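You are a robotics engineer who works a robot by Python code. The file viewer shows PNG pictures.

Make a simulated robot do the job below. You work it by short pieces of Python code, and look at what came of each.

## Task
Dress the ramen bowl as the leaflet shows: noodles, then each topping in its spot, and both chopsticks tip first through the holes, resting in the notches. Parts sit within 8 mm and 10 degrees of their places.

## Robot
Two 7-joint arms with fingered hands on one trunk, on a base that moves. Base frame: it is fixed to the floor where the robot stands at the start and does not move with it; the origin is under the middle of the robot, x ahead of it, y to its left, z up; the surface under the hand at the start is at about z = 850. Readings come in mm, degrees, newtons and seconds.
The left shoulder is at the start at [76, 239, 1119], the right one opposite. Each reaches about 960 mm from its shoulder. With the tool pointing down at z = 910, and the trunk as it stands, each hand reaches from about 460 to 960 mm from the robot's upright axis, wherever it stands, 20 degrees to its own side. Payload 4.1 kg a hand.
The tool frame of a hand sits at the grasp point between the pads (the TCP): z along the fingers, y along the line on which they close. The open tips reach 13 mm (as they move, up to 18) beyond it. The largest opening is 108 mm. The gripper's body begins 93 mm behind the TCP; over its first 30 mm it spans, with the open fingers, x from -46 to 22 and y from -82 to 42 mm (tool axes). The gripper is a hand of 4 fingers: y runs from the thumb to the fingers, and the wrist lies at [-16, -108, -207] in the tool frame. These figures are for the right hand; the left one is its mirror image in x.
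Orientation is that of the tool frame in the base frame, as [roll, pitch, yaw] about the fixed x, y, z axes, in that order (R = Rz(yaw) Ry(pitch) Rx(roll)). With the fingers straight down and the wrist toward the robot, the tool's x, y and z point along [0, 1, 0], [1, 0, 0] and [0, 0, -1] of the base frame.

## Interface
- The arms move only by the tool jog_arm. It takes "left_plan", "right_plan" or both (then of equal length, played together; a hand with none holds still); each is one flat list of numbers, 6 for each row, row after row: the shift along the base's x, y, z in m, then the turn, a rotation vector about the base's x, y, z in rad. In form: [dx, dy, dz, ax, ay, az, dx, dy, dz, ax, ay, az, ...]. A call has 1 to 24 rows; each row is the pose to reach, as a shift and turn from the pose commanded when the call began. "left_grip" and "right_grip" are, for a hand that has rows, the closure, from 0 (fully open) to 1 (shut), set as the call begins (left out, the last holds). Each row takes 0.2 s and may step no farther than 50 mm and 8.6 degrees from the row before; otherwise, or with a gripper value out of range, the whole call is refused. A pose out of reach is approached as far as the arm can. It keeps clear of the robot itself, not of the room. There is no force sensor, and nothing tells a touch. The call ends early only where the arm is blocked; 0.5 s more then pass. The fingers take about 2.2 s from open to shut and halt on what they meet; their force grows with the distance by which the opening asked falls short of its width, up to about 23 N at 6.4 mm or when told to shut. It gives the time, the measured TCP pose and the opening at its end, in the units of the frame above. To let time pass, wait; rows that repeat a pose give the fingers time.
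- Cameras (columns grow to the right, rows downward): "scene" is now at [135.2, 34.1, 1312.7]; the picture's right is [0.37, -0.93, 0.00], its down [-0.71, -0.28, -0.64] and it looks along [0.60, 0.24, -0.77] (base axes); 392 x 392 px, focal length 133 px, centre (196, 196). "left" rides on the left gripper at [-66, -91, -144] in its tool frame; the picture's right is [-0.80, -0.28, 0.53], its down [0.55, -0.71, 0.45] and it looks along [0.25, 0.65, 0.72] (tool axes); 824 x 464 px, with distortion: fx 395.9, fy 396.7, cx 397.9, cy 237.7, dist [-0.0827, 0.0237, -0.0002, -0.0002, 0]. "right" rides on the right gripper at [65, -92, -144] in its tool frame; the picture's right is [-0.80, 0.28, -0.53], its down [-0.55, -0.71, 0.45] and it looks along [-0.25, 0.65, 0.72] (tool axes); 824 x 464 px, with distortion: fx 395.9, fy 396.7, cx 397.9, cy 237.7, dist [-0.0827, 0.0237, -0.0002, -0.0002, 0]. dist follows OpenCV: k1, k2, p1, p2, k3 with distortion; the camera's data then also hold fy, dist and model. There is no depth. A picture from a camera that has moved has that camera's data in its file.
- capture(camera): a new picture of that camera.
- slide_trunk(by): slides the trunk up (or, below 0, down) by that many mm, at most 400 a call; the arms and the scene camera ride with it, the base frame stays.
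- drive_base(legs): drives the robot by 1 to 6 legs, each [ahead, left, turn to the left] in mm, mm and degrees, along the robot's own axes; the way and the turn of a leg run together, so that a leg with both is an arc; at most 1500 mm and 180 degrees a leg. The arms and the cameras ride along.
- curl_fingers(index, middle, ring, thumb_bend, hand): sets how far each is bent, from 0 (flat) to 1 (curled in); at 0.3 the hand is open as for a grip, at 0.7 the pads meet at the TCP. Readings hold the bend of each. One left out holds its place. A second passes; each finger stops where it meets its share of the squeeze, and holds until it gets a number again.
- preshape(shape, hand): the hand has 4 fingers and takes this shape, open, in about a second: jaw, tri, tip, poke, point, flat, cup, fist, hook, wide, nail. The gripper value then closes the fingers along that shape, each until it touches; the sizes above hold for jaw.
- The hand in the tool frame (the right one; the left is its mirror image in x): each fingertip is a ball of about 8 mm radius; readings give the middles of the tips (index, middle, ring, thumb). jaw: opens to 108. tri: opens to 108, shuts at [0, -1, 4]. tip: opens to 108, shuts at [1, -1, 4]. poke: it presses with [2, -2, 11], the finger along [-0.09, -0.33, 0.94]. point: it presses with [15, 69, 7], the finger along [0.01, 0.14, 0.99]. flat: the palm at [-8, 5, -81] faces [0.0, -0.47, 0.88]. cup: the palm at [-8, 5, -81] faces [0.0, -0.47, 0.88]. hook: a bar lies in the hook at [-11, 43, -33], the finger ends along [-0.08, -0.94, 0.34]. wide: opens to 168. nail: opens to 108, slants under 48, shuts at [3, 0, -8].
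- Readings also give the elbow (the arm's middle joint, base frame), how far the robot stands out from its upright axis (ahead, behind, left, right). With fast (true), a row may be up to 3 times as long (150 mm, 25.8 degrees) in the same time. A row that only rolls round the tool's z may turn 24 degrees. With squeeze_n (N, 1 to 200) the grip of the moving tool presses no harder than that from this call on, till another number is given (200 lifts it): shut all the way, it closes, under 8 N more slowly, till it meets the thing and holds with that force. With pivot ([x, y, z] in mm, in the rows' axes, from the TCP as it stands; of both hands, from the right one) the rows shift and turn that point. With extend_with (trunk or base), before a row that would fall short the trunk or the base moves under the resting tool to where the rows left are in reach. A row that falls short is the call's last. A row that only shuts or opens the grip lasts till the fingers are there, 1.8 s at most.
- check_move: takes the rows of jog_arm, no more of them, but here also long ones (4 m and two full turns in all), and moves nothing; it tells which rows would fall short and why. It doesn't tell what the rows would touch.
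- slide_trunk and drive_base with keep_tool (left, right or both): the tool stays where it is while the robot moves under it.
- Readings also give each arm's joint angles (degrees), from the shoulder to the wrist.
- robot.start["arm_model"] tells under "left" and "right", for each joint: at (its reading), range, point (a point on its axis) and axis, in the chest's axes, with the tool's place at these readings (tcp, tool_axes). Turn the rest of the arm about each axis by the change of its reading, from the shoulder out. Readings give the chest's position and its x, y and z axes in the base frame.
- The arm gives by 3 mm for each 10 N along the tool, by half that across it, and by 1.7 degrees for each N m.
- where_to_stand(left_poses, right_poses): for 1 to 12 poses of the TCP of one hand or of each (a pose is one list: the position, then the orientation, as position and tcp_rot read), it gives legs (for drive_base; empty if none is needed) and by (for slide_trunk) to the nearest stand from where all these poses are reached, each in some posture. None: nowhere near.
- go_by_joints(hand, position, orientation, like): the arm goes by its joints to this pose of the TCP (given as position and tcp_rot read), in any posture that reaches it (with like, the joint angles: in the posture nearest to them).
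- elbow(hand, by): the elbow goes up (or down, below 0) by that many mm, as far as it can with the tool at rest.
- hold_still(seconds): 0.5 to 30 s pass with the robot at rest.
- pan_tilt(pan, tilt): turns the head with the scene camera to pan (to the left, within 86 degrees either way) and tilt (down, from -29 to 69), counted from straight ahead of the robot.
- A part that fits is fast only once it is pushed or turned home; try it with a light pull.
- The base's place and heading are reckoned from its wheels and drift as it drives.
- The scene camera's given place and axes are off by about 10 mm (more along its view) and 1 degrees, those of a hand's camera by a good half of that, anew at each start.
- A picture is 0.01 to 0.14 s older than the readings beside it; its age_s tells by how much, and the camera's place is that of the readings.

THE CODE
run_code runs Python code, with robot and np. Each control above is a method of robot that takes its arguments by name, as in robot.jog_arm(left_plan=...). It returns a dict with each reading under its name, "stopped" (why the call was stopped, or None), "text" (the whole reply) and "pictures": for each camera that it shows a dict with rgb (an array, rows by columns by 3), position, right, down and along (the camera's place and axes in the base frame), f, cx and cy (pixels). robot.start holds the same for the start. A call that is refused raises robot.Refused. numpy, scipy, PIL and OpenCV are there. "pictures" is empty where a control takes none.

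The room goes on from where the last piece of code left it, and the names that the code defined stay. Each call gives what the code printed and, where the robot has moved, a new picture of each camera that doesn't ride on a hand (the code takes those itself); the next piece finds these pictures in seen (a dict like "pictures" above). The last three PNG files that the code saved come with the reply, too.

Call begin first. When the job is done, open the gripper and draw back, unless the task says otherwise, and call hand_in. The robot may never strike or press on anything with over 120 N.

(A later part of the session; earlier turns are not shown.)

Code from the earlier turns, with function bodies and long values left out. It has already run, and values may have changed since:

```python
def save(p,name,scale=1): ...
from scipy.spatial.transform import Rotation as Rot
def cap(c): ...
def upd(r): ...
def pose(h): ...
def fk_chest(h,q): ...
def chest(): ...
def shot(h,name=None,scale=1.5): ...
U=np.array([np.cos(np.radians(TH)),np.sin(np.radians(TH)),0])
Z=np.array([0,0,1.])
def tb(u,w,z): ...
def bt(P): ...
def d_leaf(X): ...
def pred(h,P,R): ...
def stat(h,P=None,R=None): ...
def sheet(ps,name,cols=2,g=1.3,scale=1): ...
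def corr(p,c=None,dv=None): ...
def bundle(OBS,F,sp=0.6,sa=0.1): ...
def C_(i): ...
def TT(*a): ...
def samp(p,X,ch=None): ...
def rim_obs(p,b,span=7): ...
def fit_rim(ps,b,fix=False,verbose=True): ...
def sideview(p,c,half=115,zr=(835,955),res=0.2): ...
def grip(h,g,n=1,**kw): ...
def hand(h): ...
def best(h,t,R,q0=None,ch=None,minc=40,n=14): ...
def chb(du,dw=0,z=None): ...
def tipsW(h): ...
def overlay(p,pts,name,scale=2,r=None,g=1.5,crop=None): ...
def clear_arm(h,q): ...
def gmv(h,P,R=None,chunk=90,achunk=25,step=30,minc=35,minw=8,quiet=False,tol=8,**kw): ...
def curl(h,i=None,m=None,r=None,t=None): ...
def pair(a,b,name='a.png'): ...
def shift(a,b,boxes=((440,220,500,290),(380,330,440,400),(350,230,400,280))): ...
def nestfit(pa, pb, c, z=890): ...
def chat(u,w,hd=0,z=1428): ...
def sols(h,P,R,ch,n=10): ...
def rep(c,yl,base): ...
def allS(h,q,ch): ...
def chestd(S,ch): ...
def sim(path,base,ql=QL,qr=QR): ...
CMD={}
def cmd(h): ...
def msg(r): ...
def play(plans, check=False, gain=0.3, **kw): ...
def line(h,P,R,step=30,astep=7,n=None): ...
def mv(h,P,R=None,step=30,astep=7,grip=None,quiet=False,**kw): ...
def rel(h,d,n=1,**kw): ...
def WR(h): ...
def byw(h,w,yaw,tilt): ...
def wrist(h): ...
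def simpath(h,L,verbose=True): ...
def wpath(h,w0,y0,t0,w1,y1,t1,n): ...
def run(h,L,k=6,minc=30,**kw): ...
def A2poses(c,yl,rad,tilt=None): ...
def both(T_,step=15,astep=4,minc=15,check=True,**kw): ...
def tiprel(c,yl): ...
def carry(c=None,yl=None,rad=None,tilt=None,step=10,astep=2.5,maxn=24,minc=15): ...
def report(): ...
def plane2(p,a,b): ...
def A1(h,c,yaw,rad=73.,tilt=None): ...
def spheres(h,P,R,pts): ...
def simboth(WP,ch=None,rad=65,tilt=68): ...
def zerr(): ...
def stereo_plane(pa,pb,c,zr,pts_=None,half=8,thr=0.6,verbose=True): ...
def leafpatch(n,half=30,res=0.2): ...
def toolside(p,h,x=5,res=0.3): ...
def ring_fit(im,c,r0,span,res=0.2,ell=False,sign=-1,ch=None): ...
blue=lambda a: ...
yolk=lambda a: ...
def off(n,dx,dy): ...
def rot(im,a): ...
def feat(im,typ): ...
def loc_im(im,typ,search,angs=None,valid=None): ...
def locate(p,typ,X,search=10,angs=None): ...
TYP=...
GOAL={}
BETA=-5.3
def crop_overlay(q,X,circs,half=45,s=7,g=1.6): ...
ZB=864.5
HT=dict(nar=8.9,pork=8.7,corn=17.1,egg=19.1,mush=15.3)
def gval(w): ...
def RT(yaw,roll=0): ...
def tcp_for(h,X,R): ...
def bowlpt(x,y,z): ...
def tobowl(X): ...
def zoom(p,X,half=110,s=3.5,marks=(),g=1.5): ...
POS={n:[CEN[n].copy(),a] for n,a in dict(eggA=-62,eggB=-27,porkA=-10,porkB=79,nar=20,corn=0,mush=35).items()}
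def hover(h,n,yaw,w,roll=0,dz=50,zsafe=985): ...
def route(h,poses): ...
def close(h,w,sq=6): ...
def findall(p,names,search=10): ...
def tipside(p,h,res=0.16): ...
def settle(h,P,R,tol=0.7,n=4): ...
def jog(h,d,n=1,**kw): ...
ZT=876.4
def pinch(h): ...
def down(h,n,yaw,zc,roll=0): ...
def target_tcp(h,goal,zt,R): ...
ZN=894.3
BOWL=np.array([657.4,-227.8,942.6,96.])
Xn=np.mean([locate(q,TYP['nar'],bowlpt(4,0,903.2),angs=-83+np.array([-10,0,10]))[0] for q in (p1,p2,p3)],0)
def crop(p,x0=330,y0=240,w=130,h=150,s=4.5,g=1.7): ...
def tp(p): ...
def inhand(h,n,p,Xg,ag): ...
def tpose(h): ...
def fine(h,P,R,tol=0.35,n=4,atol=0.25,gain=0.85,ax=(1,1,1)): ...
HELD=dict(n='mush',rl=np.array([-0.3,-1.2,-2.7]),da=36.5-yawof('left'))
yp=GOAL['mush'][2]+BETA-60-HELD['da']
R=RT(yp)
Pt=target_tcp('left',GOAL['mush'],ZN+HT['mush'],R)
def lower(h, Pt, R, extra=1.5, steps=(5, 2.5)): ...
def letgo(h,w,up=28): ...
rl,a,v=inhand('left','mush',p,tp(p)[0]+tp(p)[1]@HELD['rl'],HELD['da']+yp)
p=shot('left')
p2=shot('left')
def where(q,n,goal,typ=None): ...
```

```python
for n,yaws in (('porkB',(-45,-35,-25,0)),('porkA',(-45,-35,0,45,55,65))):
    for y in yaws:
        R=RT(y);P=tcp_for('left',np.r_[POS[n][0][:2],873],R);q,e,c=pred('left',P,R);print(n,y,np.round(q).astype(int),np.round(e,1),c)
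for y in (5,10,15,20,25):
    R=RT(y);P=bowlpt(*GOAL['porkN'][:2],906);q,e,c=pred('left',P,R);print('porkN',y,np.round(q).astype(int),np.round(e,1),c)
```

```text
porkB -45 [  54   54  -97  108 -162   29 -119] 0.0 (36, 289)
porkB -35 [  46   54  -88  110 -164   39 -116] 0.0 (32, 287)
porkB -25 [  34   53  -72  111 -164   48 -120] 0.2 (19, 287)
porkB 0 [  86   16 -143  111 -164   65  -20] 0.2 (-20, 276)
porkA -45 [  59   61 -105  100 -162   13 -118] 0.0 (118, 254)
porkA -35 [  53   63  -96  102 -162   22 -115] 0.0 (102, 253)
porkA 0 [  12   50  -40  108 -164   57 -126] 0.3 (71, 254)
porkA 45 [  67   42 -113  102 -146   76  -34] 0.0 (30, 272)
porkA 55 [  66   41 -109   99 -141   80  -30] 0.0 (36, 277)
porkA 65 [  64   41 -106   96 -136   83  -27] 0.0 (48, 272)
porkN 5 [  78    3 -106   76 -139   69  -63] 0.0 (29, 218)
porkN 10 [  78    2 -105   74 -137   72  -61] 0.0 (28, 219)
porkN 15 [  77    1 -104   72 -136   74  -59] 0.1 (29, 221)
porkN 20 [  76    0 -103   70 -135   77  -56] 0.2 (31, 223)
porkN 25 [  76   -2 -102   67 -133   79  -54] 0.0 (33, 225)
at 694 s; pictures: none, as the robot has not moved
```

```python
R=RT(-36);X=POS['porkB'][0]
grip('left',gval(61),squeeze_n=200)
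gmv('left',tb(660,100,985),R)
gmv('left',tcp_for('left',np.r_[X[:2],X[2]+50],R),R,chunk=40,step=20,minc=25)
p=shot('left','a.png');Xn,a,v=locate(p,'pork',X,angs=79+np.array([-12,0,12]));print(bt(Xn),a,v,bt(Xn-X));hand('left')
if v>0.8:POS['porkB']=[Xn,a]
```

```text
left [659.4 100.  985.2] yaw -36.1 err [-0.6 -0.   0.2] 0.4deg w 61.3 q [  81   54 -112  106 -149   27 -104] elb [ 515.  387. 1447.] clr (81, 188) chest 1429.2
Traceback (most recent call last):
  File "code136", line 4, in <module>
    gmv('left',tcp_for('left',np.r_[X[:2],X[2]+50],R),R,chunk=40,step=20,minc=25)
    ~~~^^^^^^^^^^^^^^^^^^^^^^^^^^^^^^^^^^^^^^^^^^^^^^^^^^^^^^^^^^^^^^^^^^^^^^^^^^
  File "code49", line 16, in gmv
    if cl<minc or cw<minw: raise Abort(f'clearance {cl} {cw} at {bt(Pi)}')
                           ^^^^^^^^^^^^^^^^^^^^^^^^^^^^^^^^^^^^^^^^^^^^^^^
Abort: clearance 24 254 at [593.1  97.  946.2]
at 701 s; pictures: scene
```

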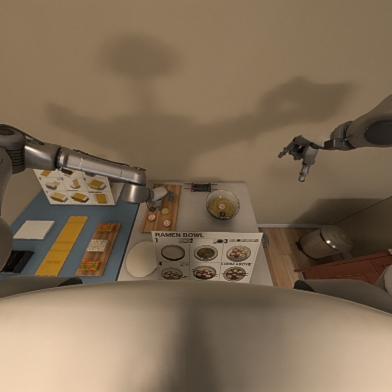

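```python
stat('left')
def closest(h,P,R):
    q,e,c=pred(h,P,R);cc,C=chest();p,Rr,pts,_=fk_chest(h,q);S=spheres(h,C@p+cc,C@Rr,pts@C.T+cc);d=d_leaf(S[:,:3])-S[:,3];i=d.argmin()
    return i,len(S),bt(S[i,:3]).round(),S[i,3],round(d[i]),round(d[:18].min()),np.round(q).astype(int)
for y in (-36,-45,-55):
  for (u,w,z) in ((620,100,915),(590,97,905),(560,96,905),(560,96,876),(560,130,905)):print(y,(u,w,z),closest('left',tb(u,w,z),RT(y)))
```

```text
left [627.   96.9 966.4] yaw -36.1  w 61.3 q [  73   56 -105  110 -153   32 -107] elb [ 501.  407. 1413.] clr (49, 220) chest 1431.8
-36 (620, 100, 915) (np.int64(26), 28, array([ 505.,  101., 1067.]), np.float64(30.0), 63, 123, array([  66,   53, -103,  106, -160,   32, -105]))
-36 (590, 97, 905) (np.int64(26), 28, array([ 475.,   98., 1057.]), np.float64(30.0), 42, 106, array([  62,   53, -102,  110, -164,   36, -104]))
-36 (560, 96, 905) (np.int64(26), 28, array([ 445.,   97., 1057.]), np.float64(30.0), 17, 97, array([  55,   56,  -95,  114, -164,   40, -110]))
-36 (560, 96, 876) (np.int64(26), 28, array([ 445.,   97., 1028.]), np.float64(30.0), 32, 92, array([  48,   54,  -90,  109, -164,   38, -116]))
-36 (560, 130, 905) (np.int64(26), 28, array([ 445.,  131., 1057.]), np.float64(30.0), 29, 126, array([  54,   60,  -95,  114, -164,   35, -112]))
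-45 (620, 100, 915) (np.int64(26), 28, array([ 507.,  119., 1067.]), np.float64(30.0), 67, 136, array([  70,   52, -108,  103, -158,   23, -111]))
-45 (590, 97, 905) (np.int64(26), 28, array([ 477.,  116., 1057.]), np.float64(30.0), 46, 119, array([  66,   53, -106,  107, -163,   27, -109]))
-45 (560, 96, 905) (np.int64(26), 28, array([ 447.,  115., 1057.]), np.float64(30.0), 22, 109, array([  61,   55, -102,  112, -164,   31, -112]))
-45 (560, 96, 876) (np.int64(26), 28, array([ 447.,  115., 1028.]), np.float64(30.0), 36, 103, array([  55,   54,  -99,  107, -164,   29, -116]))
-45 (560, 130, 905) (np.int64(26), 28, array([ 447.,  149., 1057.]), np.float64(30.0), 42, 137, array([  60,   59, -103,  111, -164,   27, -114]))
-55 (620, 100, 915) (np.int64(26), 28, array([ 512.,  138., 1067.]), np.float64(30.0), 77, 150, array([  74,   50, -115,  100, -156,   13, -117]))
-55 (590, 97, 905) (np.int64(26), 28, array([ 482.,  135., 1057.]), np.float64(30.0), 57, 132, array([  70,   52, -112,  104, -161,   17, -115]))
-55 (560, 96, 905) (np.int64(26), 28, array([ 452.,  134., 1057.]), np.float64(30.0), 35, 120, array([  67,   54, -110,  109, -164,   22, -115]))
-55 (560, 96, 876) (np.int64(26), 28, array([ 452.,  134., 1028.]), np.float64(30.0), 48, 114, array([  62,   52, -107,  105, -164,   20, -118]))
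-55 (560, 130, 905) (np.int64(26), 28, array([ 452.,  168., 1057.]), np.float64(30.0), 60, 147, array([  66,   58, -110,  109, -164,   18, -117]))
at 701 s; pictures: none, as the robot has not moved
```

```python
R=RT(-58);X=POS['porkB'][0]
gmv('left',tb(620,100,925),R,chunk=40,step=20,achunk=12)
gmv('left',tcp_for('left',np.r_[X[:2],903],R),R,chunk=25,step=15,minc=25)
p=shot('left','a.png');Xn,a,v=locate(p,'pork',X,angs=79+np.array([-12,0,12]));print(bt(Xn),a,v,bt(Xn-X));hand('left')
if v>0.8:POS['porkB']=[Xn,a]
```

```text
left [621.1  99.3 924.2] yaw -58.1 err [ 1.1 -0.7 -0.8] 0.3deg w 61.3 q [  75   52 -115   99 -146   10 -129] elb [ 516.  385. 1405.] clr (77, 231) chest 1425.8
left [559.8  96.4 904.9] yaw -57.9 err [ 0.2  1.  -1.7] 0.1deg w 61.3 q [  63   56 -104  107 -149   19 -136] elb [ 475.  426. 1355.] clr (39, 292) chest 1426.3
view 173 left
[558.7  97.5 873.1] 79.0 0.9903485178947449 [-0.9  0.9  0. ]
left tri w 61.3 bend [0.47, 0.47, 0.95, 0.47] [[-8.5, 38.2, 4.8], [8.8, 38.9, 4.0], [27.0, -8.0, -60.3], [3.9, -39.0, 2.6]]
at 706 s; pictures: scene, a.png
```

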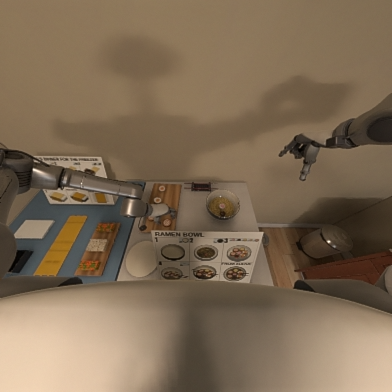

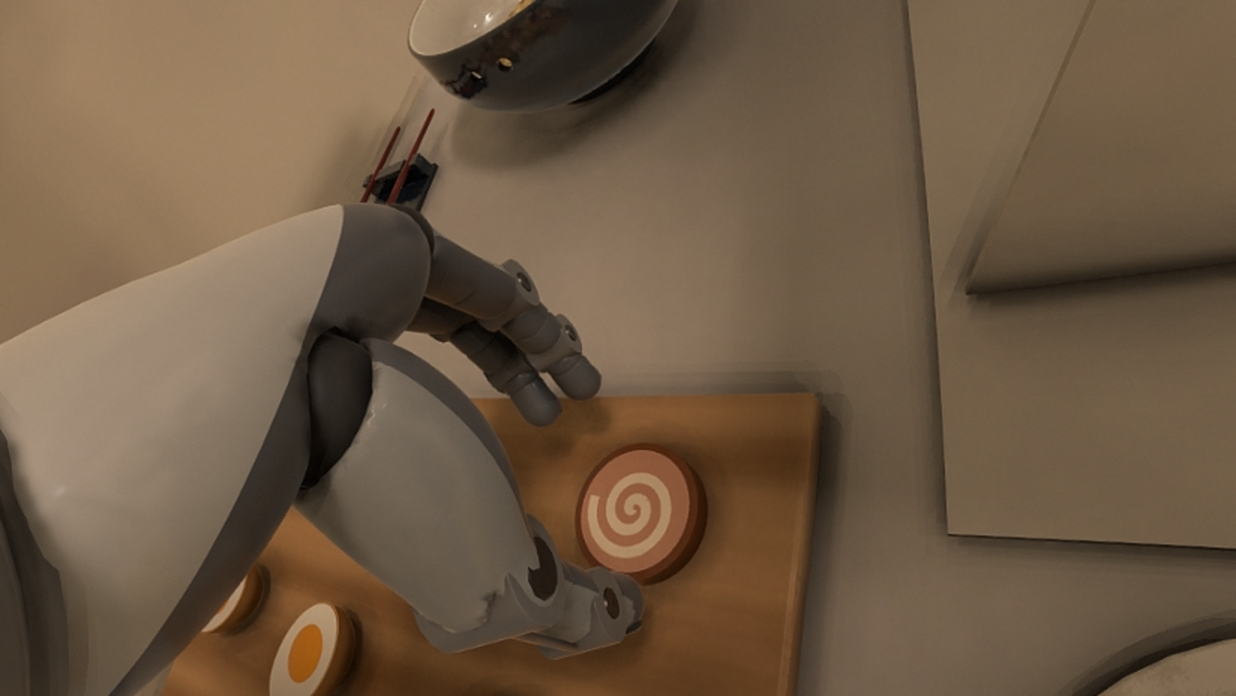

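```python
def pick(h,n,R,w,ztcp=None,sq=2,lift=12,off=(0,0)):
    global HELD
    ztcp=ZT if ztcp is None else ztcp
    X=POS[n][0];P=tcp_for(h,X,R)+R@np.array([off[0],off[1],0]);P[2]=ztcp
    mv(h,P+Z*15,R,step=12,quiet=True);fine(h,P+Z*15,R,tol=0.8,n=2,atol=0.4)
    lower(h,P,R,extra=0.8,steps=(4,))
    close(h,w,sq=sq)
    pb=shot(h);rl,a,v=inhand(h,n,pb,X,POS[n][1])
    print('z grip',tp(pb)[0][2])
    jog(h,Z*lift,3);CMD.pop(h,None)
    pc=shot(h);P1,R1=tp(pc);rl2,a2,v=inhand(h,n,pc,P1+R1@rl,a);hand(h)
    HELD=dict(n=n,rl=rl2,da=a2-yawR(R1))
    sheet([crop(pb,300,210,190,210,3.5),crop(pc,300,210,190,210,3.5)],'a.png',g=1)
    return pb,pc
def yawR(R):
    y=bt(R[:,1]);return float(np.degrees(np.arctan2(y[1],y[0])))
pb,pc=pick('left','porkB',R,49)
```

```text
fine 0 [-0.2 -0.4 -0.6] 0.09deg
  cmd 880.4 meas 880.8 [-0.3 -1.5]
  cmd 875.6 meas 877.5 [0.3 0.3]
left tri w 45.3 bend [0.54, 0.54, 0.97, 0.53] [[-10.0, 28.9, 3.8], [9.8, 30.5, 3.9], [26.8, -7.1, -64.0], [3.2, -31.7, 3.8]]
view 174 left
in hand [0.5 0.1 4.6] ang 79.0 score 0.94
z grip 877.7353327068527
view 175 left
in hand [0.5 0.1 4.6] ang 79.0 score 0.95
left tri w 45.1 bend [0.54, 0.53, 0.97, 0.53] [[-9.3, 29.8, 4.8], [9.8, 30.5, 3.9], [26.8, -7.1, -64.0], [3.2, -31.7, 3.8]]
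at 711 s; pictures: scene, a.png
```

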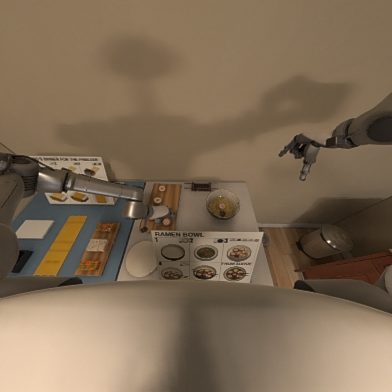

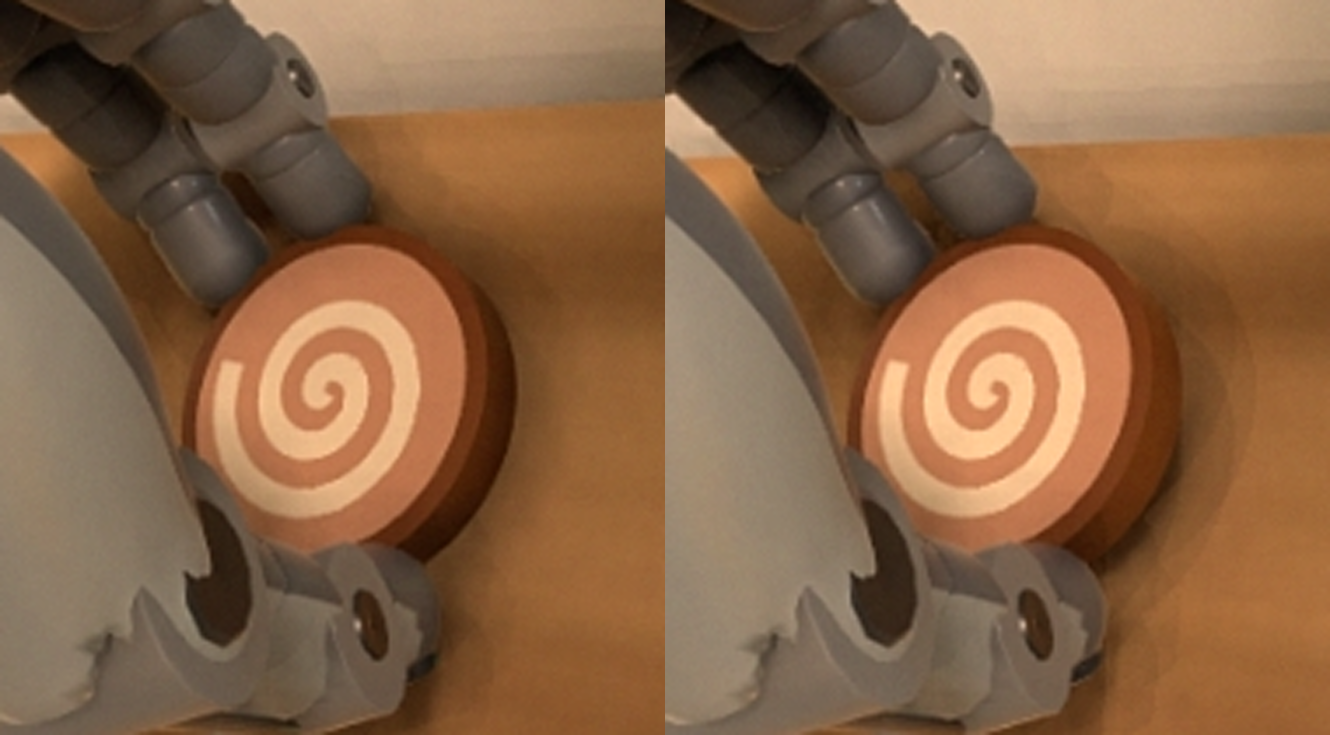

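```python
def setdown(h,n,uw,R,w,zt=None,via=908):
    zt=ZB+HT[TYP[n]] if zt is None else zt
    Pt=tb(uw[0],uw[1],zt)-R@HELD['rl']
    gmv(h,np.r_[Pt[:2],via],R,step=20,achunk=20,minc=25)
    mv(h,Pt+Z*10,R,step=10,quiet=True)
    lower(h,Pt,R,extra=0.8,steps=(3,))
    letgo(h,w)
    p=shot(h);Xn,a,v=locate(p,TYP[n],tb(uw[0],uw[1],zt),angs=HELD['da']+yawR(R)+np.array([-12,0,12]));print(n,bt(Xn),a,'%.2f'%v)
    if v>0.75:POS[n]=[Xn,a]
    return p
P0,R0=pose('left')
gmv('left',tb(575,100,906),R,step=15,minc=25)
gmv('left',tb(640,100,912),R,step=20,minc=25)
p=setdown('left','porkB',(755,97),RT(-20),60)
save(p,'a.png',1.5)
```

```text
left [574.8  99.6 907.1] yaw -57.9 err [-0.2 -0.4  1.1] 0.1deg w 45.1 q [  65   55 -106  104 -147   16 -136] elb [ 483.  422. 1367.] clr (51, 277) chest 1426.3
left [642.7 100.3 913.4] yaw -57.9 err [2.7 0.3 1.4] 0.2deg w 45.1 q [  76   49 -118   93 -140    5 -133] elb [ 526.  369. 1403.] clr (98, 211) chest 1426.7
left [754.1  96.3 907.3] yaw -20.5 err [-0.7 -0.3 -0.7] 0.6deg w 45.1 q [  65   45  -95   81 -140   30 -116] elb [ 516.  358. 1338.] clr (168, 92) chest 1426.7
  cmd 880.8 meas 881.7 [0.5 1.5]
  cmd 877.0 meas 879.1 [-1.4  0.9]
left tri w 60.4 bend [0.47, 0.48, 0.95, 0.48] [[-10.3, 38.2, 4.9], [9.5, 37.7, 3.2], [27.2, -8.2, -60.1], [4.9, -38.0, 2.5]]
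view 176 left
porkB [753.2  96.1 873.2] 118.92198368210308 0.83
at 723 s; pictures: scene, a.png
```

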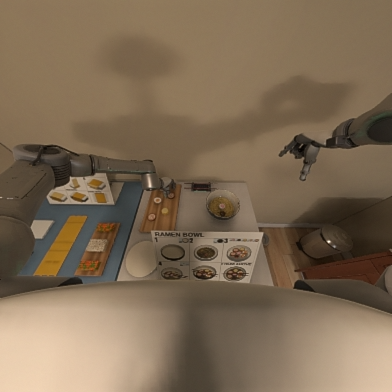

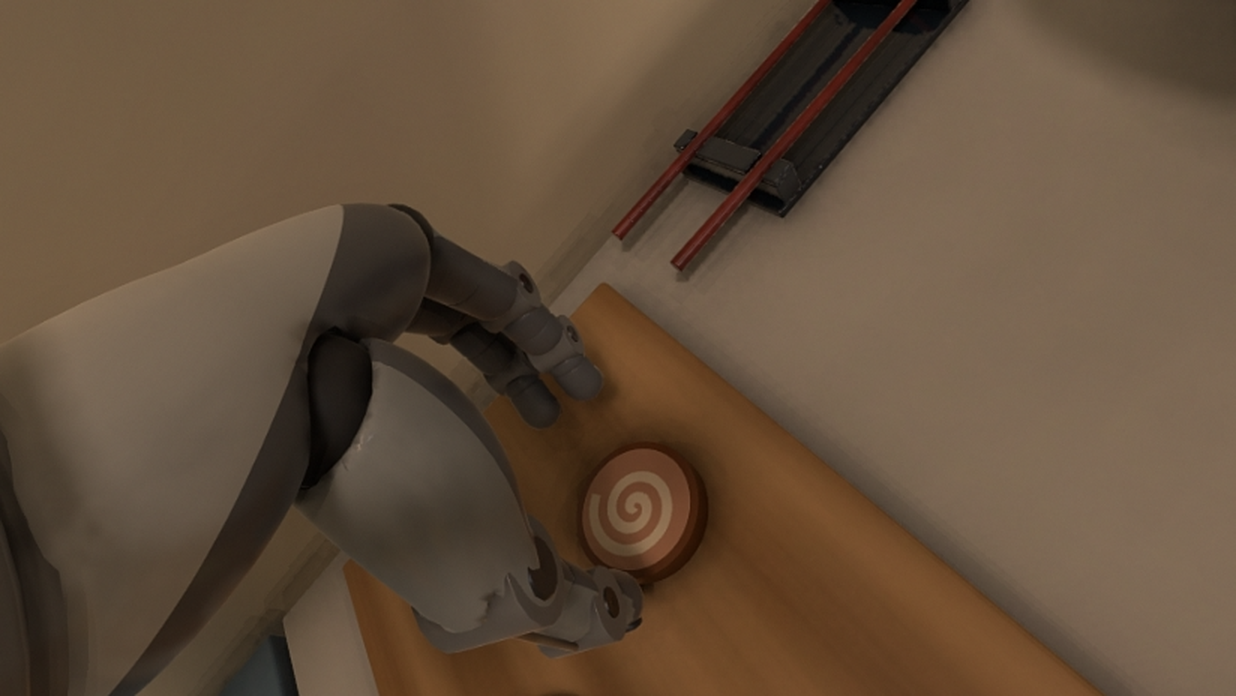

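```python
R=RT(9);X=POS['porkB'][0]
gmv('left',tcp_for('left',np.r_[X[:2],903],R),R,achunk=15)
p=shot('left');Xn,a,v=locate(p,'pork',X,angs=POS['porkB'][1]+np.array([-12,0,12]));print(bt(Xn),a,v)
if v>0.8:POS['porkB']=[Xn,a]
pb,pc=pick('left','porkB',R,49)
yp=GOAL['porkN'][2]+BETA-HELD['da'];print(yp,HELD)
```

```text
left [755.2  95.  905.3] yaw 8.9 err [ 0.9 -0.7 -1.3] 0.2deg w 60.4 q [  60   40  -85   84 -150   57  -92] elb [ 515.  348. 1299.] clr (143, 97) chest 1426.7
view 177 left
[754.4  96.4 873.2] 118.92198368210308 0.8904967308044434
fine 2 [-0.1  2.3  0.5] 0.42deg
  cmd 880.4 meas 880.5 [-1.3 -0.9]
  cmd 875.6 meas 876.8 [-0.6  1.5]
left tri w 46.5 bend [0.54, 0.55, 0.97, 0.51] [[-8.7, 29.2, 4.2], [10.3, 29.7, 3.5], [26.6, -7.8, -63.3], [2.4, -33.1, 3.1]]
view 178 left
in hand [-0.1 -1.3  3.4] ang 118.92198368210308 score 0.95
z grip 876.6193136299364
view 179 left
in hand [-0.1 -1.6  3.4] ang 117.92198368210308 score 0.95
left tri w 45.7 bend [0.54, 0.55, 0.98, 0.53] [[-8.7, 29.2, 4.2], [10.3, 29.7, 3.5], [27.0, -6.6, -64.4], [2.4, -33.1, 3.1]]
20.00223206746294 {'n': 'porkB', 'rl': array([-0.1, -1.6,  3.4]), 'da': np.float64(108.69776793253705)}
at 731 s; pictures: scene, a.png
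```

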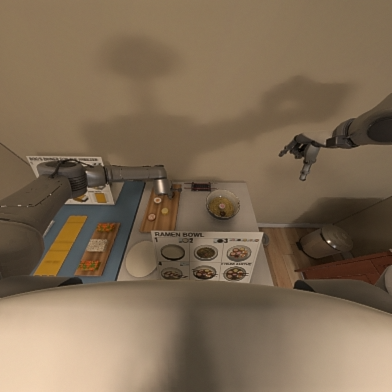

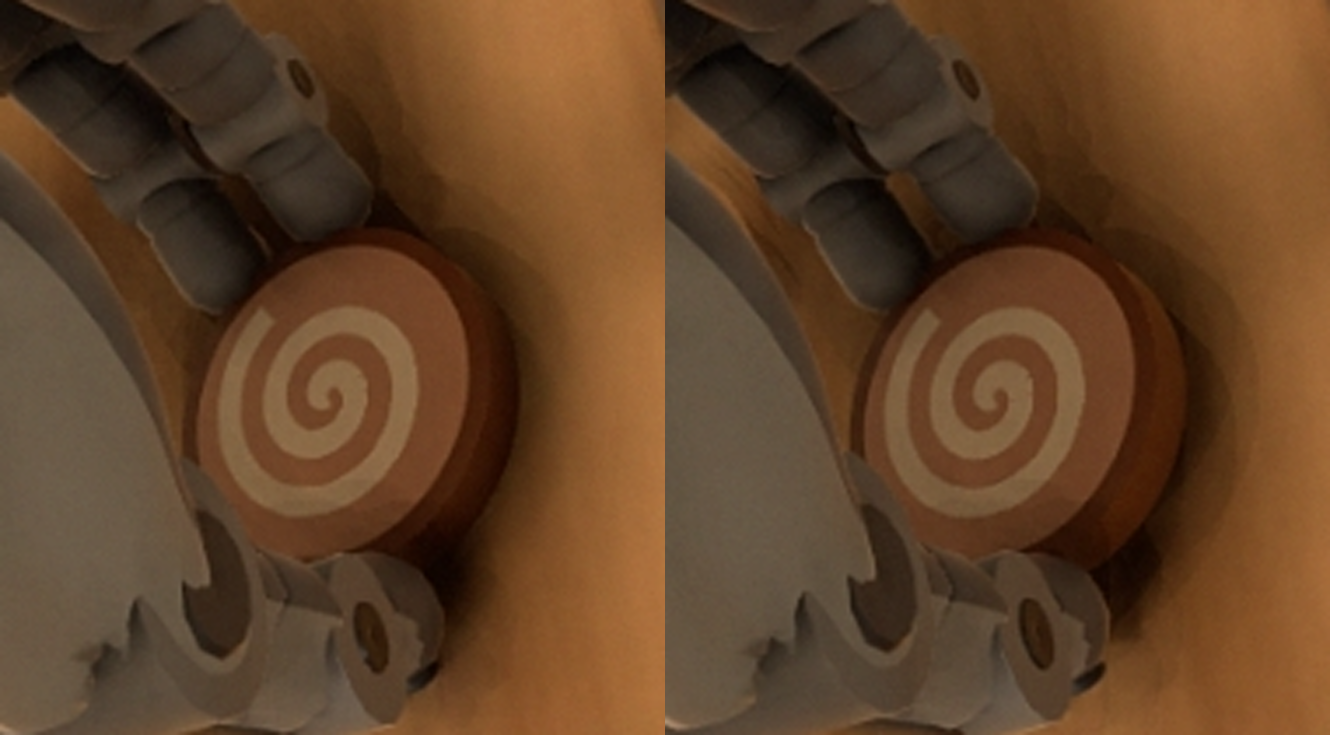

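```python
def tpose(h):
    p=cap(h);p['cam']=h;P,R=tp(p);P2,R2=pose(h);return (P+P2)/2,Rot.from_matrix(np.array([R,R2])).mean().as_matrix()
gmv('left',tb(745,70,940),R,step=15)
r=upd(robot.elbow(hand='left',by=80));stat('left')
gmv('left',tb(710,-60,975),RT(12),step=20)
R=RT(yp);Pt=target_tcp('left',GOAL['porkN'],ZN+HT['pork'],R);print(bt(Pt))
gmv('left',np.r_[Pt[:2]+U[:2]*30,975],R,step=20,achunk=15,chunk=60)
for z in (975,940,906):print(closest('left',np.r_[Pt[:2],z],R))
pf=shot('left','a.png');inhand('left','porkN',pf,tp(pf)[0]+tp(pf)[1]@HELD['rl'],HELD['da']+yp);hand('left')
```

```text
left [745.7  70.1 940.1] yaw 9.4 err [0.7 0.1 0.1] 0.4deg w 43.6 q [  62   40  -83   89 -148   64  -91] elb [ 519.  340. 1311.] clr (139, 106) chest 1428.7
left [745.3  70.3 940. ] yaw 9.1  w 44.4 q [  77   36 -107   87 -142   54  -73] elb [ 559.  290. 1390.] clr (140, 107) chest 1431.2
left [709.3 -61.5 974.4] yaw 11.8 err [-0.7 -1.5 -0.6] 0.4deg w 44.3 q [  81   23 -102   87 -136   69  -68] elb [ 579.  196. 1389.] clr (111, 144) chest 1430.3
[ 634.7 -184.4  906.4]
left [ 664.  -183.7  974.5] yaw 19.9 err [-0.7  0.7 -0.5] 0.3deg w 43.9 q [  81    5  -97   74 -132   80  -62] elb [ 560.   82. 1356.] clr (73, 191) chest 1429.8
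(np.int64(20), 28, array([ 526., -209., 1184.]), np.float64(60.0), 48, 90, array([  81,    4,  -98,   79, -132,   83,  -58]))
(np.int64(20), 28, array([ 526., -209., 1149.]), np.float64(60.0), 34, 68, array([  78,    2, -100,   74, -134,   81,  -58]))
(np.int64(20), 28, array([ 526., -209., 1115.]), np.float64(60.0), 33, 53, array([  75,    0, -101,   70, -136,   78,  -58]))
view 180 left
in hand [-0.5 -2.1  3.4] ang 130.7 score 0.85
left tri w 43.9 bend [0.54, 0.55, 0.98, 0.52] [[-9.5, 29.3, 4.6], [10.2, 28.5, 3.9], [27.0, -6.6, -64.4], [2.4, -33.1, 3.1]]
at 740 s; pictures: scene, a.png
```

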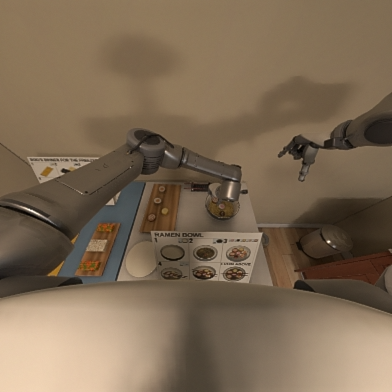

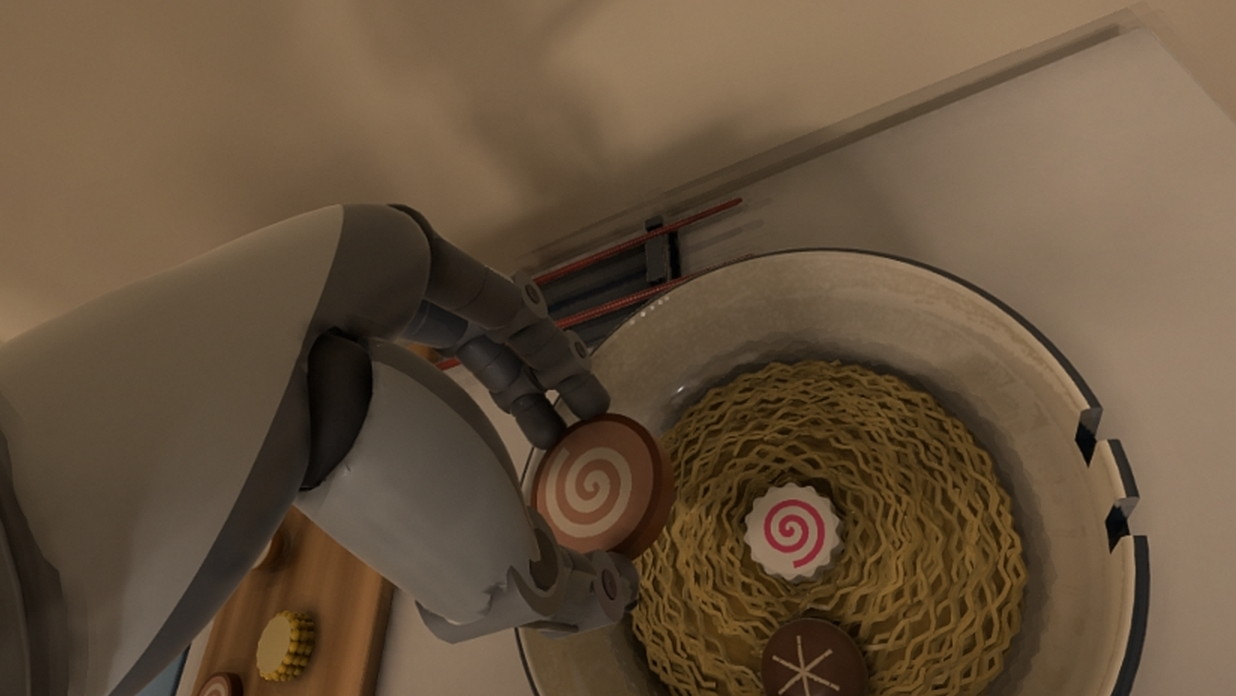

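```python
HELD['rl']=np.array([-0.3,-1.7,3.6]);Pt=target_tcp('left',GOAL['porkN'],ZN+HT['pork'],R)
gmv('left',np.r_[Pt[:2],965],R,step=15,minc=25)
gmv('left',np.r_[Pt[:2],922],R,step=10,chunk=25,minc=25)
fine('left',np.r_[Pt[:2],920],R,tol=0.9,n=2,atol=0.5,gain=0.7)
p=shot('left');rl,a,v=inhand('left','porkN',p,tp(p)[0]+tp(p)[1]@HELD['rl'],HELD['da']+yp);stat('left')
print(tobowl(tp(p)[0]+tp(p)[1]@rl),a-BETA)
q=shot('right');sheet([p,q],'a.png')
```

```text
left [ 634.2 -184.8  964.7] yaw 19.7 err [-0.5 -0.7 -0.3] 0.4deg w 44.4 q [  81    4  -98   78 -133   82  -58] elb [ 562.   78. 1352.] clr (42, 220) chest 1429.8
  elbow up -> [ 553.8   32.7 1387.1] 31
left [ 632.9 -184.4  921.6] yaw 20.3 err [-1.9 -0.3 -0.4] 0.4deg w 44.2 q [  84   -2 -109   71 -127   74  -52] elb [ 552.   42. 1355.] clr (29, 222) chest 1426.7
fine 1 [-0.   0.   0.9] 0.41deg
view 181 left
in hand [-0.5 -2.1  3.6] ang 130.7 score 0.88
left [ 635.1 -183.7  921.3] yaw 20.3  w 44.2 q [  84   -2 -110   71 -127   74  -52] elb [ 551.   42. 1354.] clr (31, 221) chest 1426.7
[-39.7 -28.6] 136.0
view 182 right
at 745 s; pictures: scene, a.png
```

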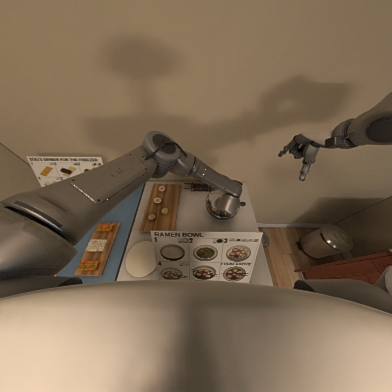

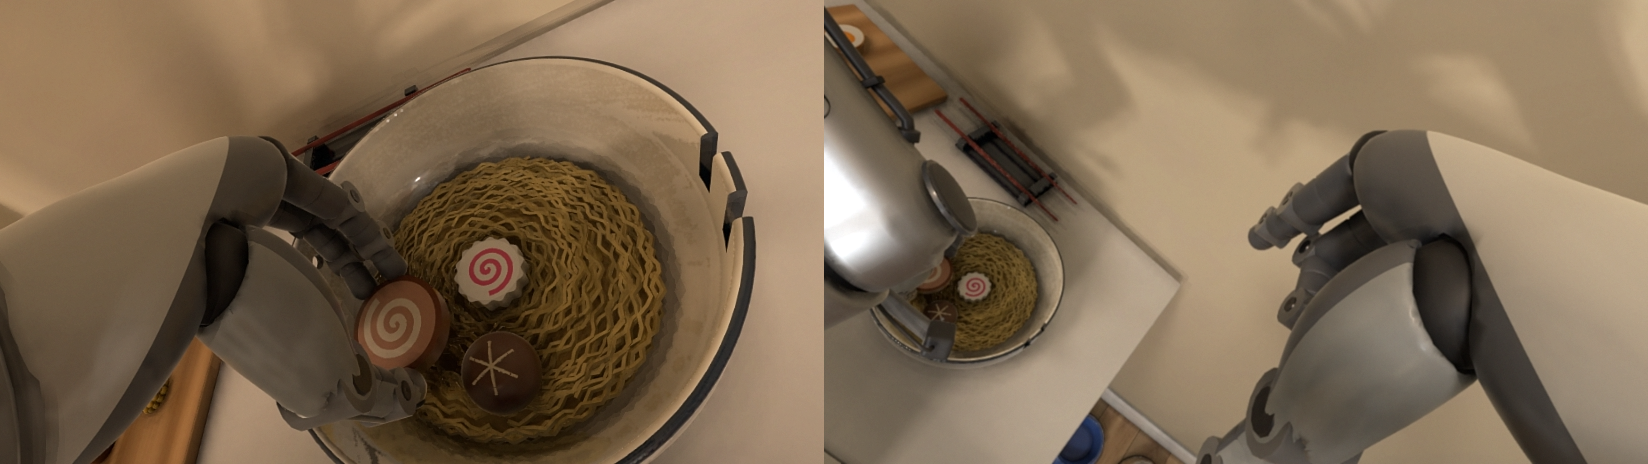

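```python
lower('left',Pt,R,extra=0.8,steps=(8,3))
p=shot('left','a.png');rl,a,v=inhand('left','porkN',p,tp(p)[0]+tp(p)[1]@HELD['rl'],HELD['da']+yp);stat('left')
print(tobowl(tp(p)[0]+tp(p)[1]@rl),a-BETA)
where(p,'nar',GOAL['nar']);where(p,'mush',GOAL['mush']);fit_rim([corr(p)],BOWL,fix=True)
```

```text
cmd 914.6 meas 913.1 [-0.8  0.5]
  cmd 909.6 meas 908.9 [0.7 0.3]
  cmd 905.8 meas 907.7 [0.6 0.2]
view 183 left
in hand [-0.6 -1.8  3.6] ang 132.7 score 0.87
left [ 635.9 -184.   908.1] yaw 20.3  w 44.4 q [  80   -2 -108   69 -130   74  -54] elb [ 547.   44. 1335.] clr (31, 221) chest 1427.2
[-40.3 -28. ] 138.0
  nar [ 1.3 -0.8] err [ 1.3 -0.8] ang err -4 score 0.99
  mush [  4.9 -47.8] err [0.8 1. ] ang err 2 score 0.85
rim [656.7, -227.63, 942.6, 96.0] 43 mad 0.27
at 748 s; pictures: scene, a.png
```

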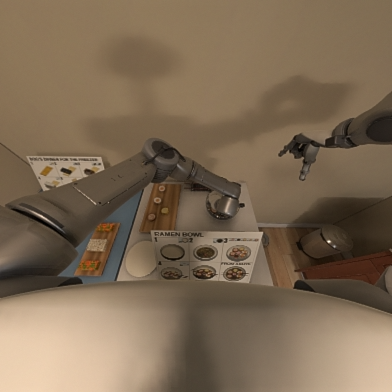

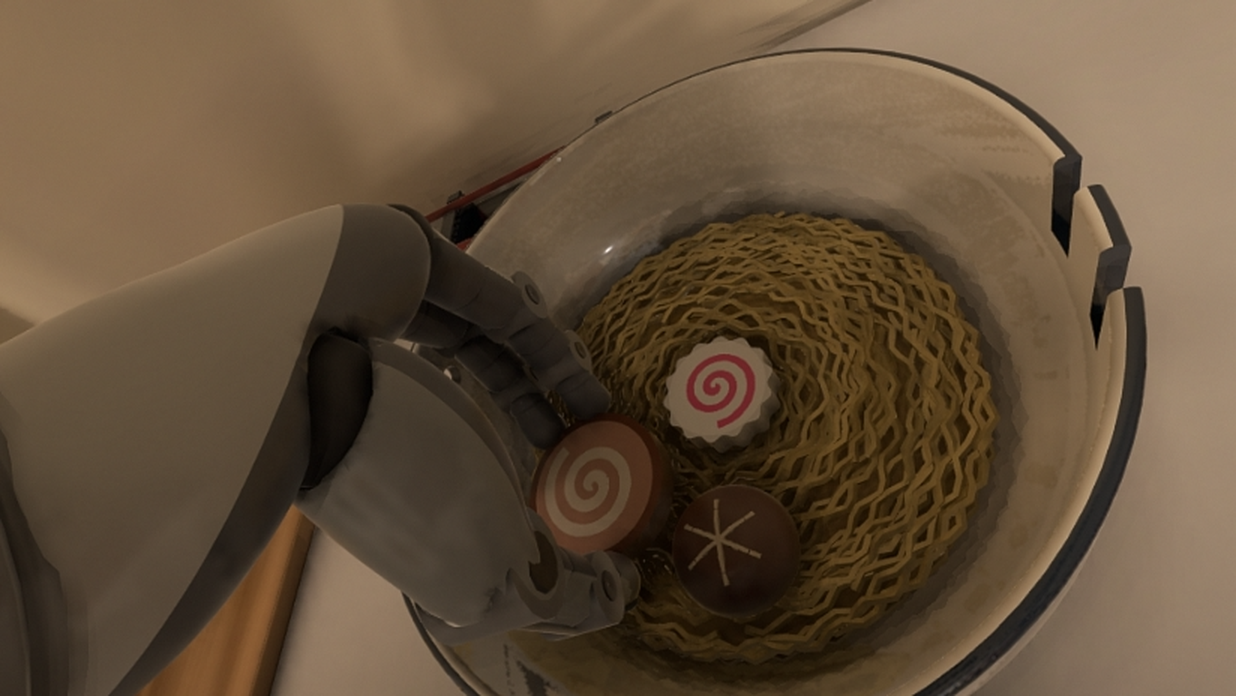

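```python
jog('left',Z*0.8,1)
letgo('left',54)
gmv('left',np.r_[pose('left')[0][:2]+U[:2]*15,965],R,step=15,minc=25)
gmv('left',tb(665,-170,990),RT(-10),achunk=15,minc=25)
p=shot('left','a.png')
for n in ('porkN','nar','mush'):where(p,n,GOAL[n])
fit_rim([corr(p)],BOWL,fix=True)
```

```text
left tri w 54.8 bend [0.5, 0.51, 0.97, 0.5] [[-9.5, 33.9, 4.2], [9.6, 33.4, 4.3], [27.7, -8.3, -62.2], [4.9, -36.1, 3.1]]
left [ 649.6 -185.9  964.2] yaw 19.6 err [-0.8 -1.6 -0.8] 0.4deg w 54.2 q [  86    2 -104   75 -126   77  -56] elb [ 561.   63. 1373.] clr (54, 206) chest 1426.8
left [ 665.3 -170.3  989.4] yaw -9.9 err [ 0.3 -0.3 -0.6] 0.1deg w 54.2 q [  91   12 -108   87 -133   58  -72] elb [ 576.  113. 1427.] clr (84, 182) chest 1426.9
view 184 left
  porkN [-40.6 -25.9] err [-0.2  2.1] ang err 0 score 0.98
  nar [0.9 0.4] err [0.9 0.4] ang err -4 score 0.99
  mush [  4.8 -46.6] err [0.7 2.2] ang err 2 score 0.93
rim [657.23, -227.42, 942.6, 96.0] 52 mad 0.18
at 755 s; pictures: scene, a.png
```

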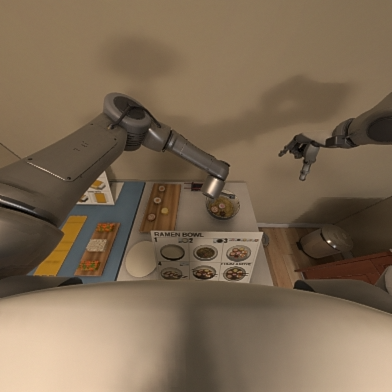

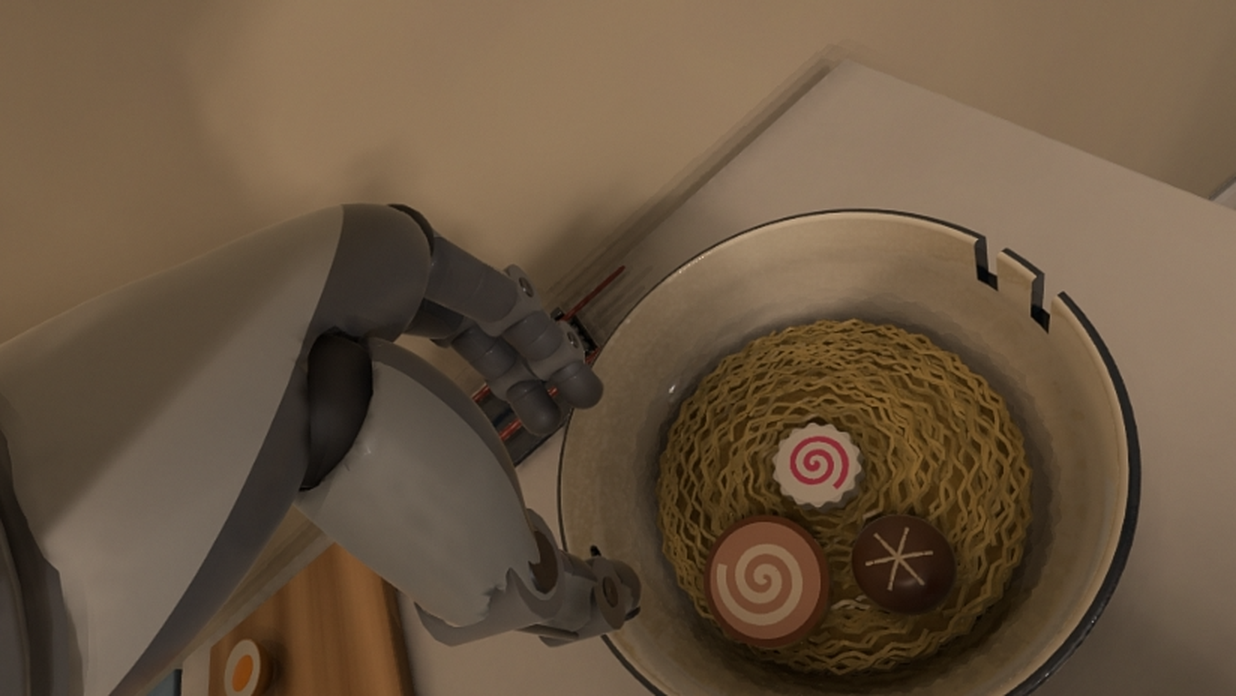

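```python
R=RT(-48);X=POS['porkA'][0]
grip('left',gval(61),squeeze_n=200)
gmv('left',tb(670,60,985),RT(-35))
gmv('left',tb(630,185,940),R)
gmv('left',tcp_for('left',np.r_[X[:2],903],R),R,chunk=40,step=15,minc=25)
p=shot('left','b.png');Xn,a,v=locate(p,'pork',X,angs=-10+np.array([-12,0,12]));print(bt(Xn),a,v,bt(Xn-X))
if v>0.8:
    POS['porkA']=[Xn,a]
    pb,pc=pick('left','porkA',R,49)
```

```text
left [669.3  60.4 984.7] yaw -35.0 err [-0.7  0.4 -0.3] 0.2deg w 60.9 q [  85   47 -114  105 -151   30  -96] elb [ 547.  345. 1450.] clr (89, 179) chest 1427.0
left [629.5 185.2 938.2] yaw -48.0 err [-0.5  0.2 -1.8] 0.0deg w 60.9 q [  74   62 -115  100 -144    7 -128] elb [ 477.  437. 1426.] clr (117, 219) chest 1426.6
left [595.3 191.9 905.8] yaw -48.0 err [ 0.6  0.1 -0.8] 0.1deg w 60.9 q [  62   64 -106  100 -146   10 -135] elb [ 446.  461. 1384.] clr (114, 253) chest 1430.0
view 185 left
[593.3 193.8 873.2] -9.0 0.9836728572845459 [-1.2  0.9  0. ]
fine 1 [-0.5 -0.1 -0.5] 0.03deg
  cmd 880.4 meas 881.1 [0.4 0.6]
  cmd 875.6 meas 876.7 [0.6 0.2]
left tri w 45.2 bend [0.52, 0.53, 0.97, 0.54] [[-9.9, 31.7, 5.0], [9.9, 30.3, 3.5], [27.0, -6.7, -63.1], [2.6, -31.1, 2.6]]
view 186 left
in hand [0.  0.9 3.9] ang -10.0 score 0.95
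z grip 877.0961018582668
view 187 left
in hand [-0.2  0.7  3.9] ang -10.0 score 0.96
left tri w 44.7 bend [0.52, 0.53, 0.97, 0.54] [[-9.9, 31.7, 5.0], [9.9, 30.3, 3.5], [27.0, -6.7, -63.1], [2.6, -31.1, 2.6]]
at 770 s; pictures: scene, b.png, a.png
```

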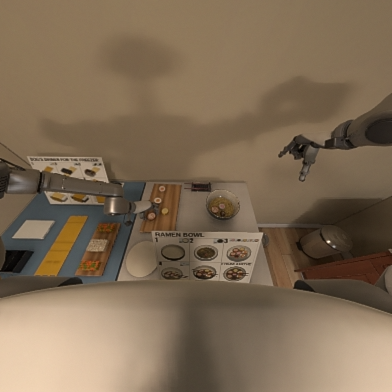

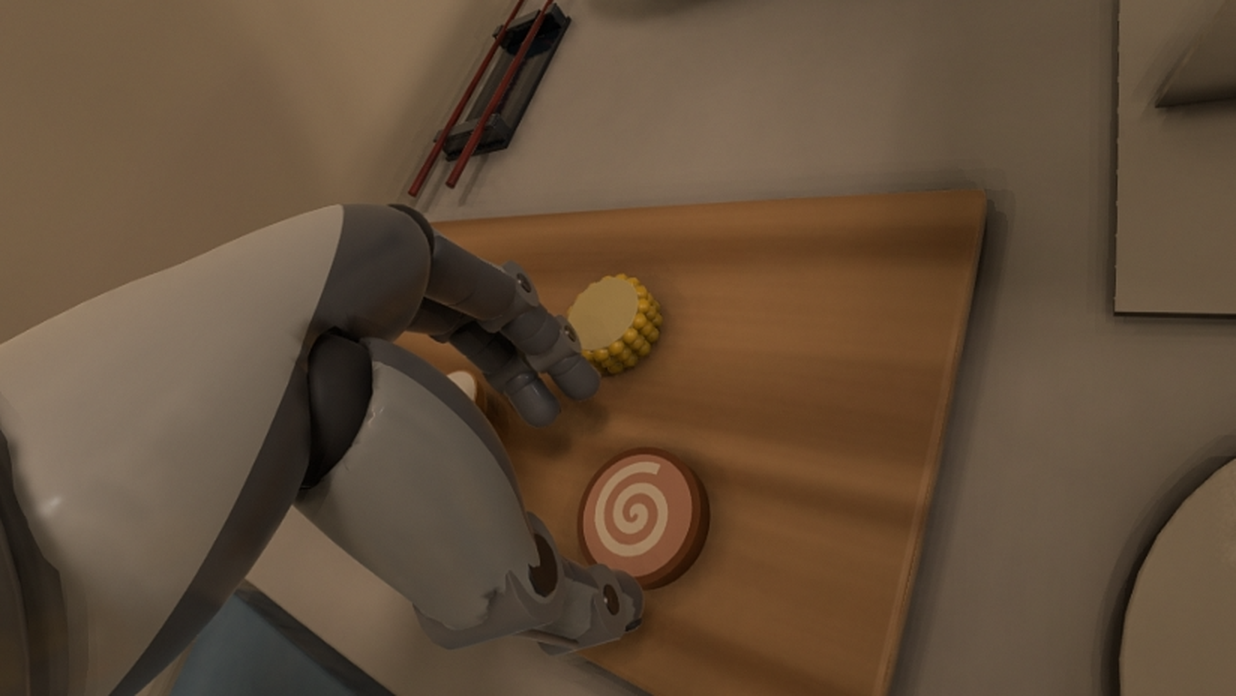

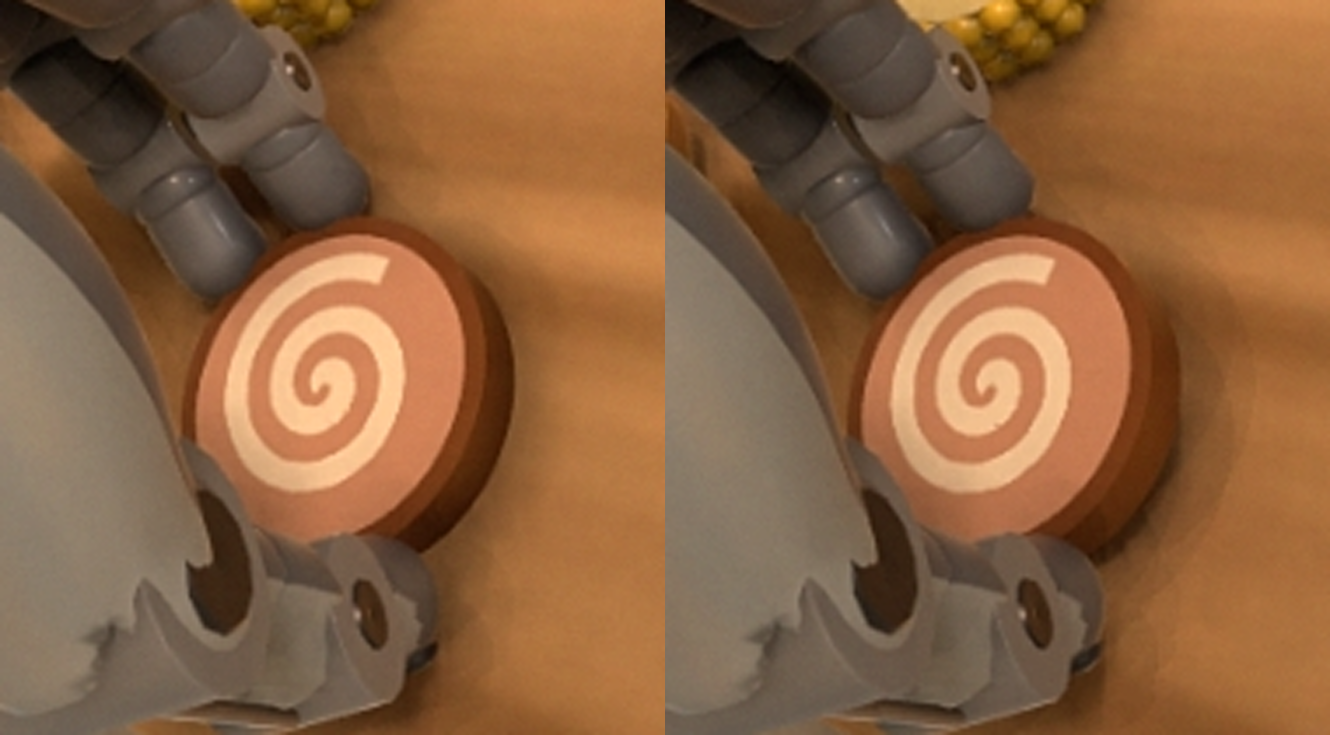

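```python
gmv('left',np.r_[pose('left')[0][:2],915],R,step=15)
gmv('left',tb(700,115,918),RT(-25),step=20)
p=setdown('left','porkA',(735,92),RT(35),60)
y2=-47-(GOAL['porkF'][2]+BETA-POS['porkA'][1]);print('y2',y2)
R=RT(y2);X=POS['porkA'][0]
gmv('left',tcp_for('left',np.r_[X[:2],905],R),R,achunk=20)
p=shot('left','b.png');Xn,a,v=locate(p,'pork',X,angs=POS['porkA'][1]+np.array([-12,0,12]));print(bt(Xn),a,v)
if v>0.8:
    POS['porkA']=[Xn,a]
    pb,pc=pick('left','porkA',R,49)
    yp=GOAL['porkF'][2]+BETA-HELD['da'];print(yp,HELD)
```

```text
left [595.4 193.1 913.5] yaw -47.9 err [ 0.8 -1.2 -1.5] 0.1deg w 44.7 q [  63   65 -107  102 -145   10 -135] elb [ 444.  464. 1391.] clr (113, 254) chest 1429.9
left [699.  113.3 917.3] yaw -25.3 err [-1.  -1.7 -0.7] 0.3deg w 44.6 q [  59   52  -89   92 -144   33 -122] elb [ 482.  408. 1334.] clr (129, 147) chest 1430.7
left [734.7  92.1 907.8] yaw 35.2 err [ 0.4  0.3 -0.2] 0.2deg w 44.6 q [  54   35  -74   84 -154   81  -76] elb [ 503.  319. 1254.] clr (119, 127) chest 1426.9
  cmd 880.1 meas 880.4 [0.2 0.2]
  cmd 876.3 meas 878.3 [0.1 0.3]
left tri w 61.6 bend [0.47, 0.48, 0.95, 0.46] [[-10.1, 38.3, 4.0], [10.4, 38.2, 3.8], [27.0, -8.2, -59.5], [3.9, -38.1, 3.4]]
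view 188 left
porkA [735.6  92.9 873.2] 74.89702865096513 0.91
y2 -33.80297134903488
left [735.4  90.9 909.5] yaw -33.7 err [-0.7 -0.9  0.9] 0.3deg w 61.6 q [  70   45 -105   80 -131   17 -129] elb [ 528.  354. 1362.] clr (169, 111) chest 1427.4
view 189 left
[735.   92.9 873.2] 72.89702865096513 0.9155048131942749
fine 0 [-0.2 -0.6 -0.6] 0.34deg
  cmd 880.4 meas 879.7 [-1.8  0.2]
  cmd 875.6 meas 877.7 [ 1.6 -0.8]
left tri w 45.6 bend [0.53, 0.53, 0.97, 0.53] [[-9.2, 30.0, 4.2], [9.4, 29.6, 4.4], [26.4, -6.9, -63.8], [2.5, -30.7, 2.3]]
view 190 left
in hand [-0.7  0.4  3.9] ang 72.89702865096513 score 0.76
z grip 877.137309333531
view 191 left
in hand [-0.9  0.1  3.9] ang 72.89702865096513 score 0.75
left tri w 45.1 bend [0.53, 0.53, 0.97, 0.54] [[-9.2, 30.0, 4.2], [10.0, 29.8, 4.0], [26.4, -6.9, -63.8], [2.5, -30.7, 2.3]]
-44.994135049086665 {'n': 'porkA', 'rl': array([-0.9,  0.1,  3.9]), 'da': np.float64(106.69413504908667)}
at 794 s; pictures: scene, b.png, a.png
```

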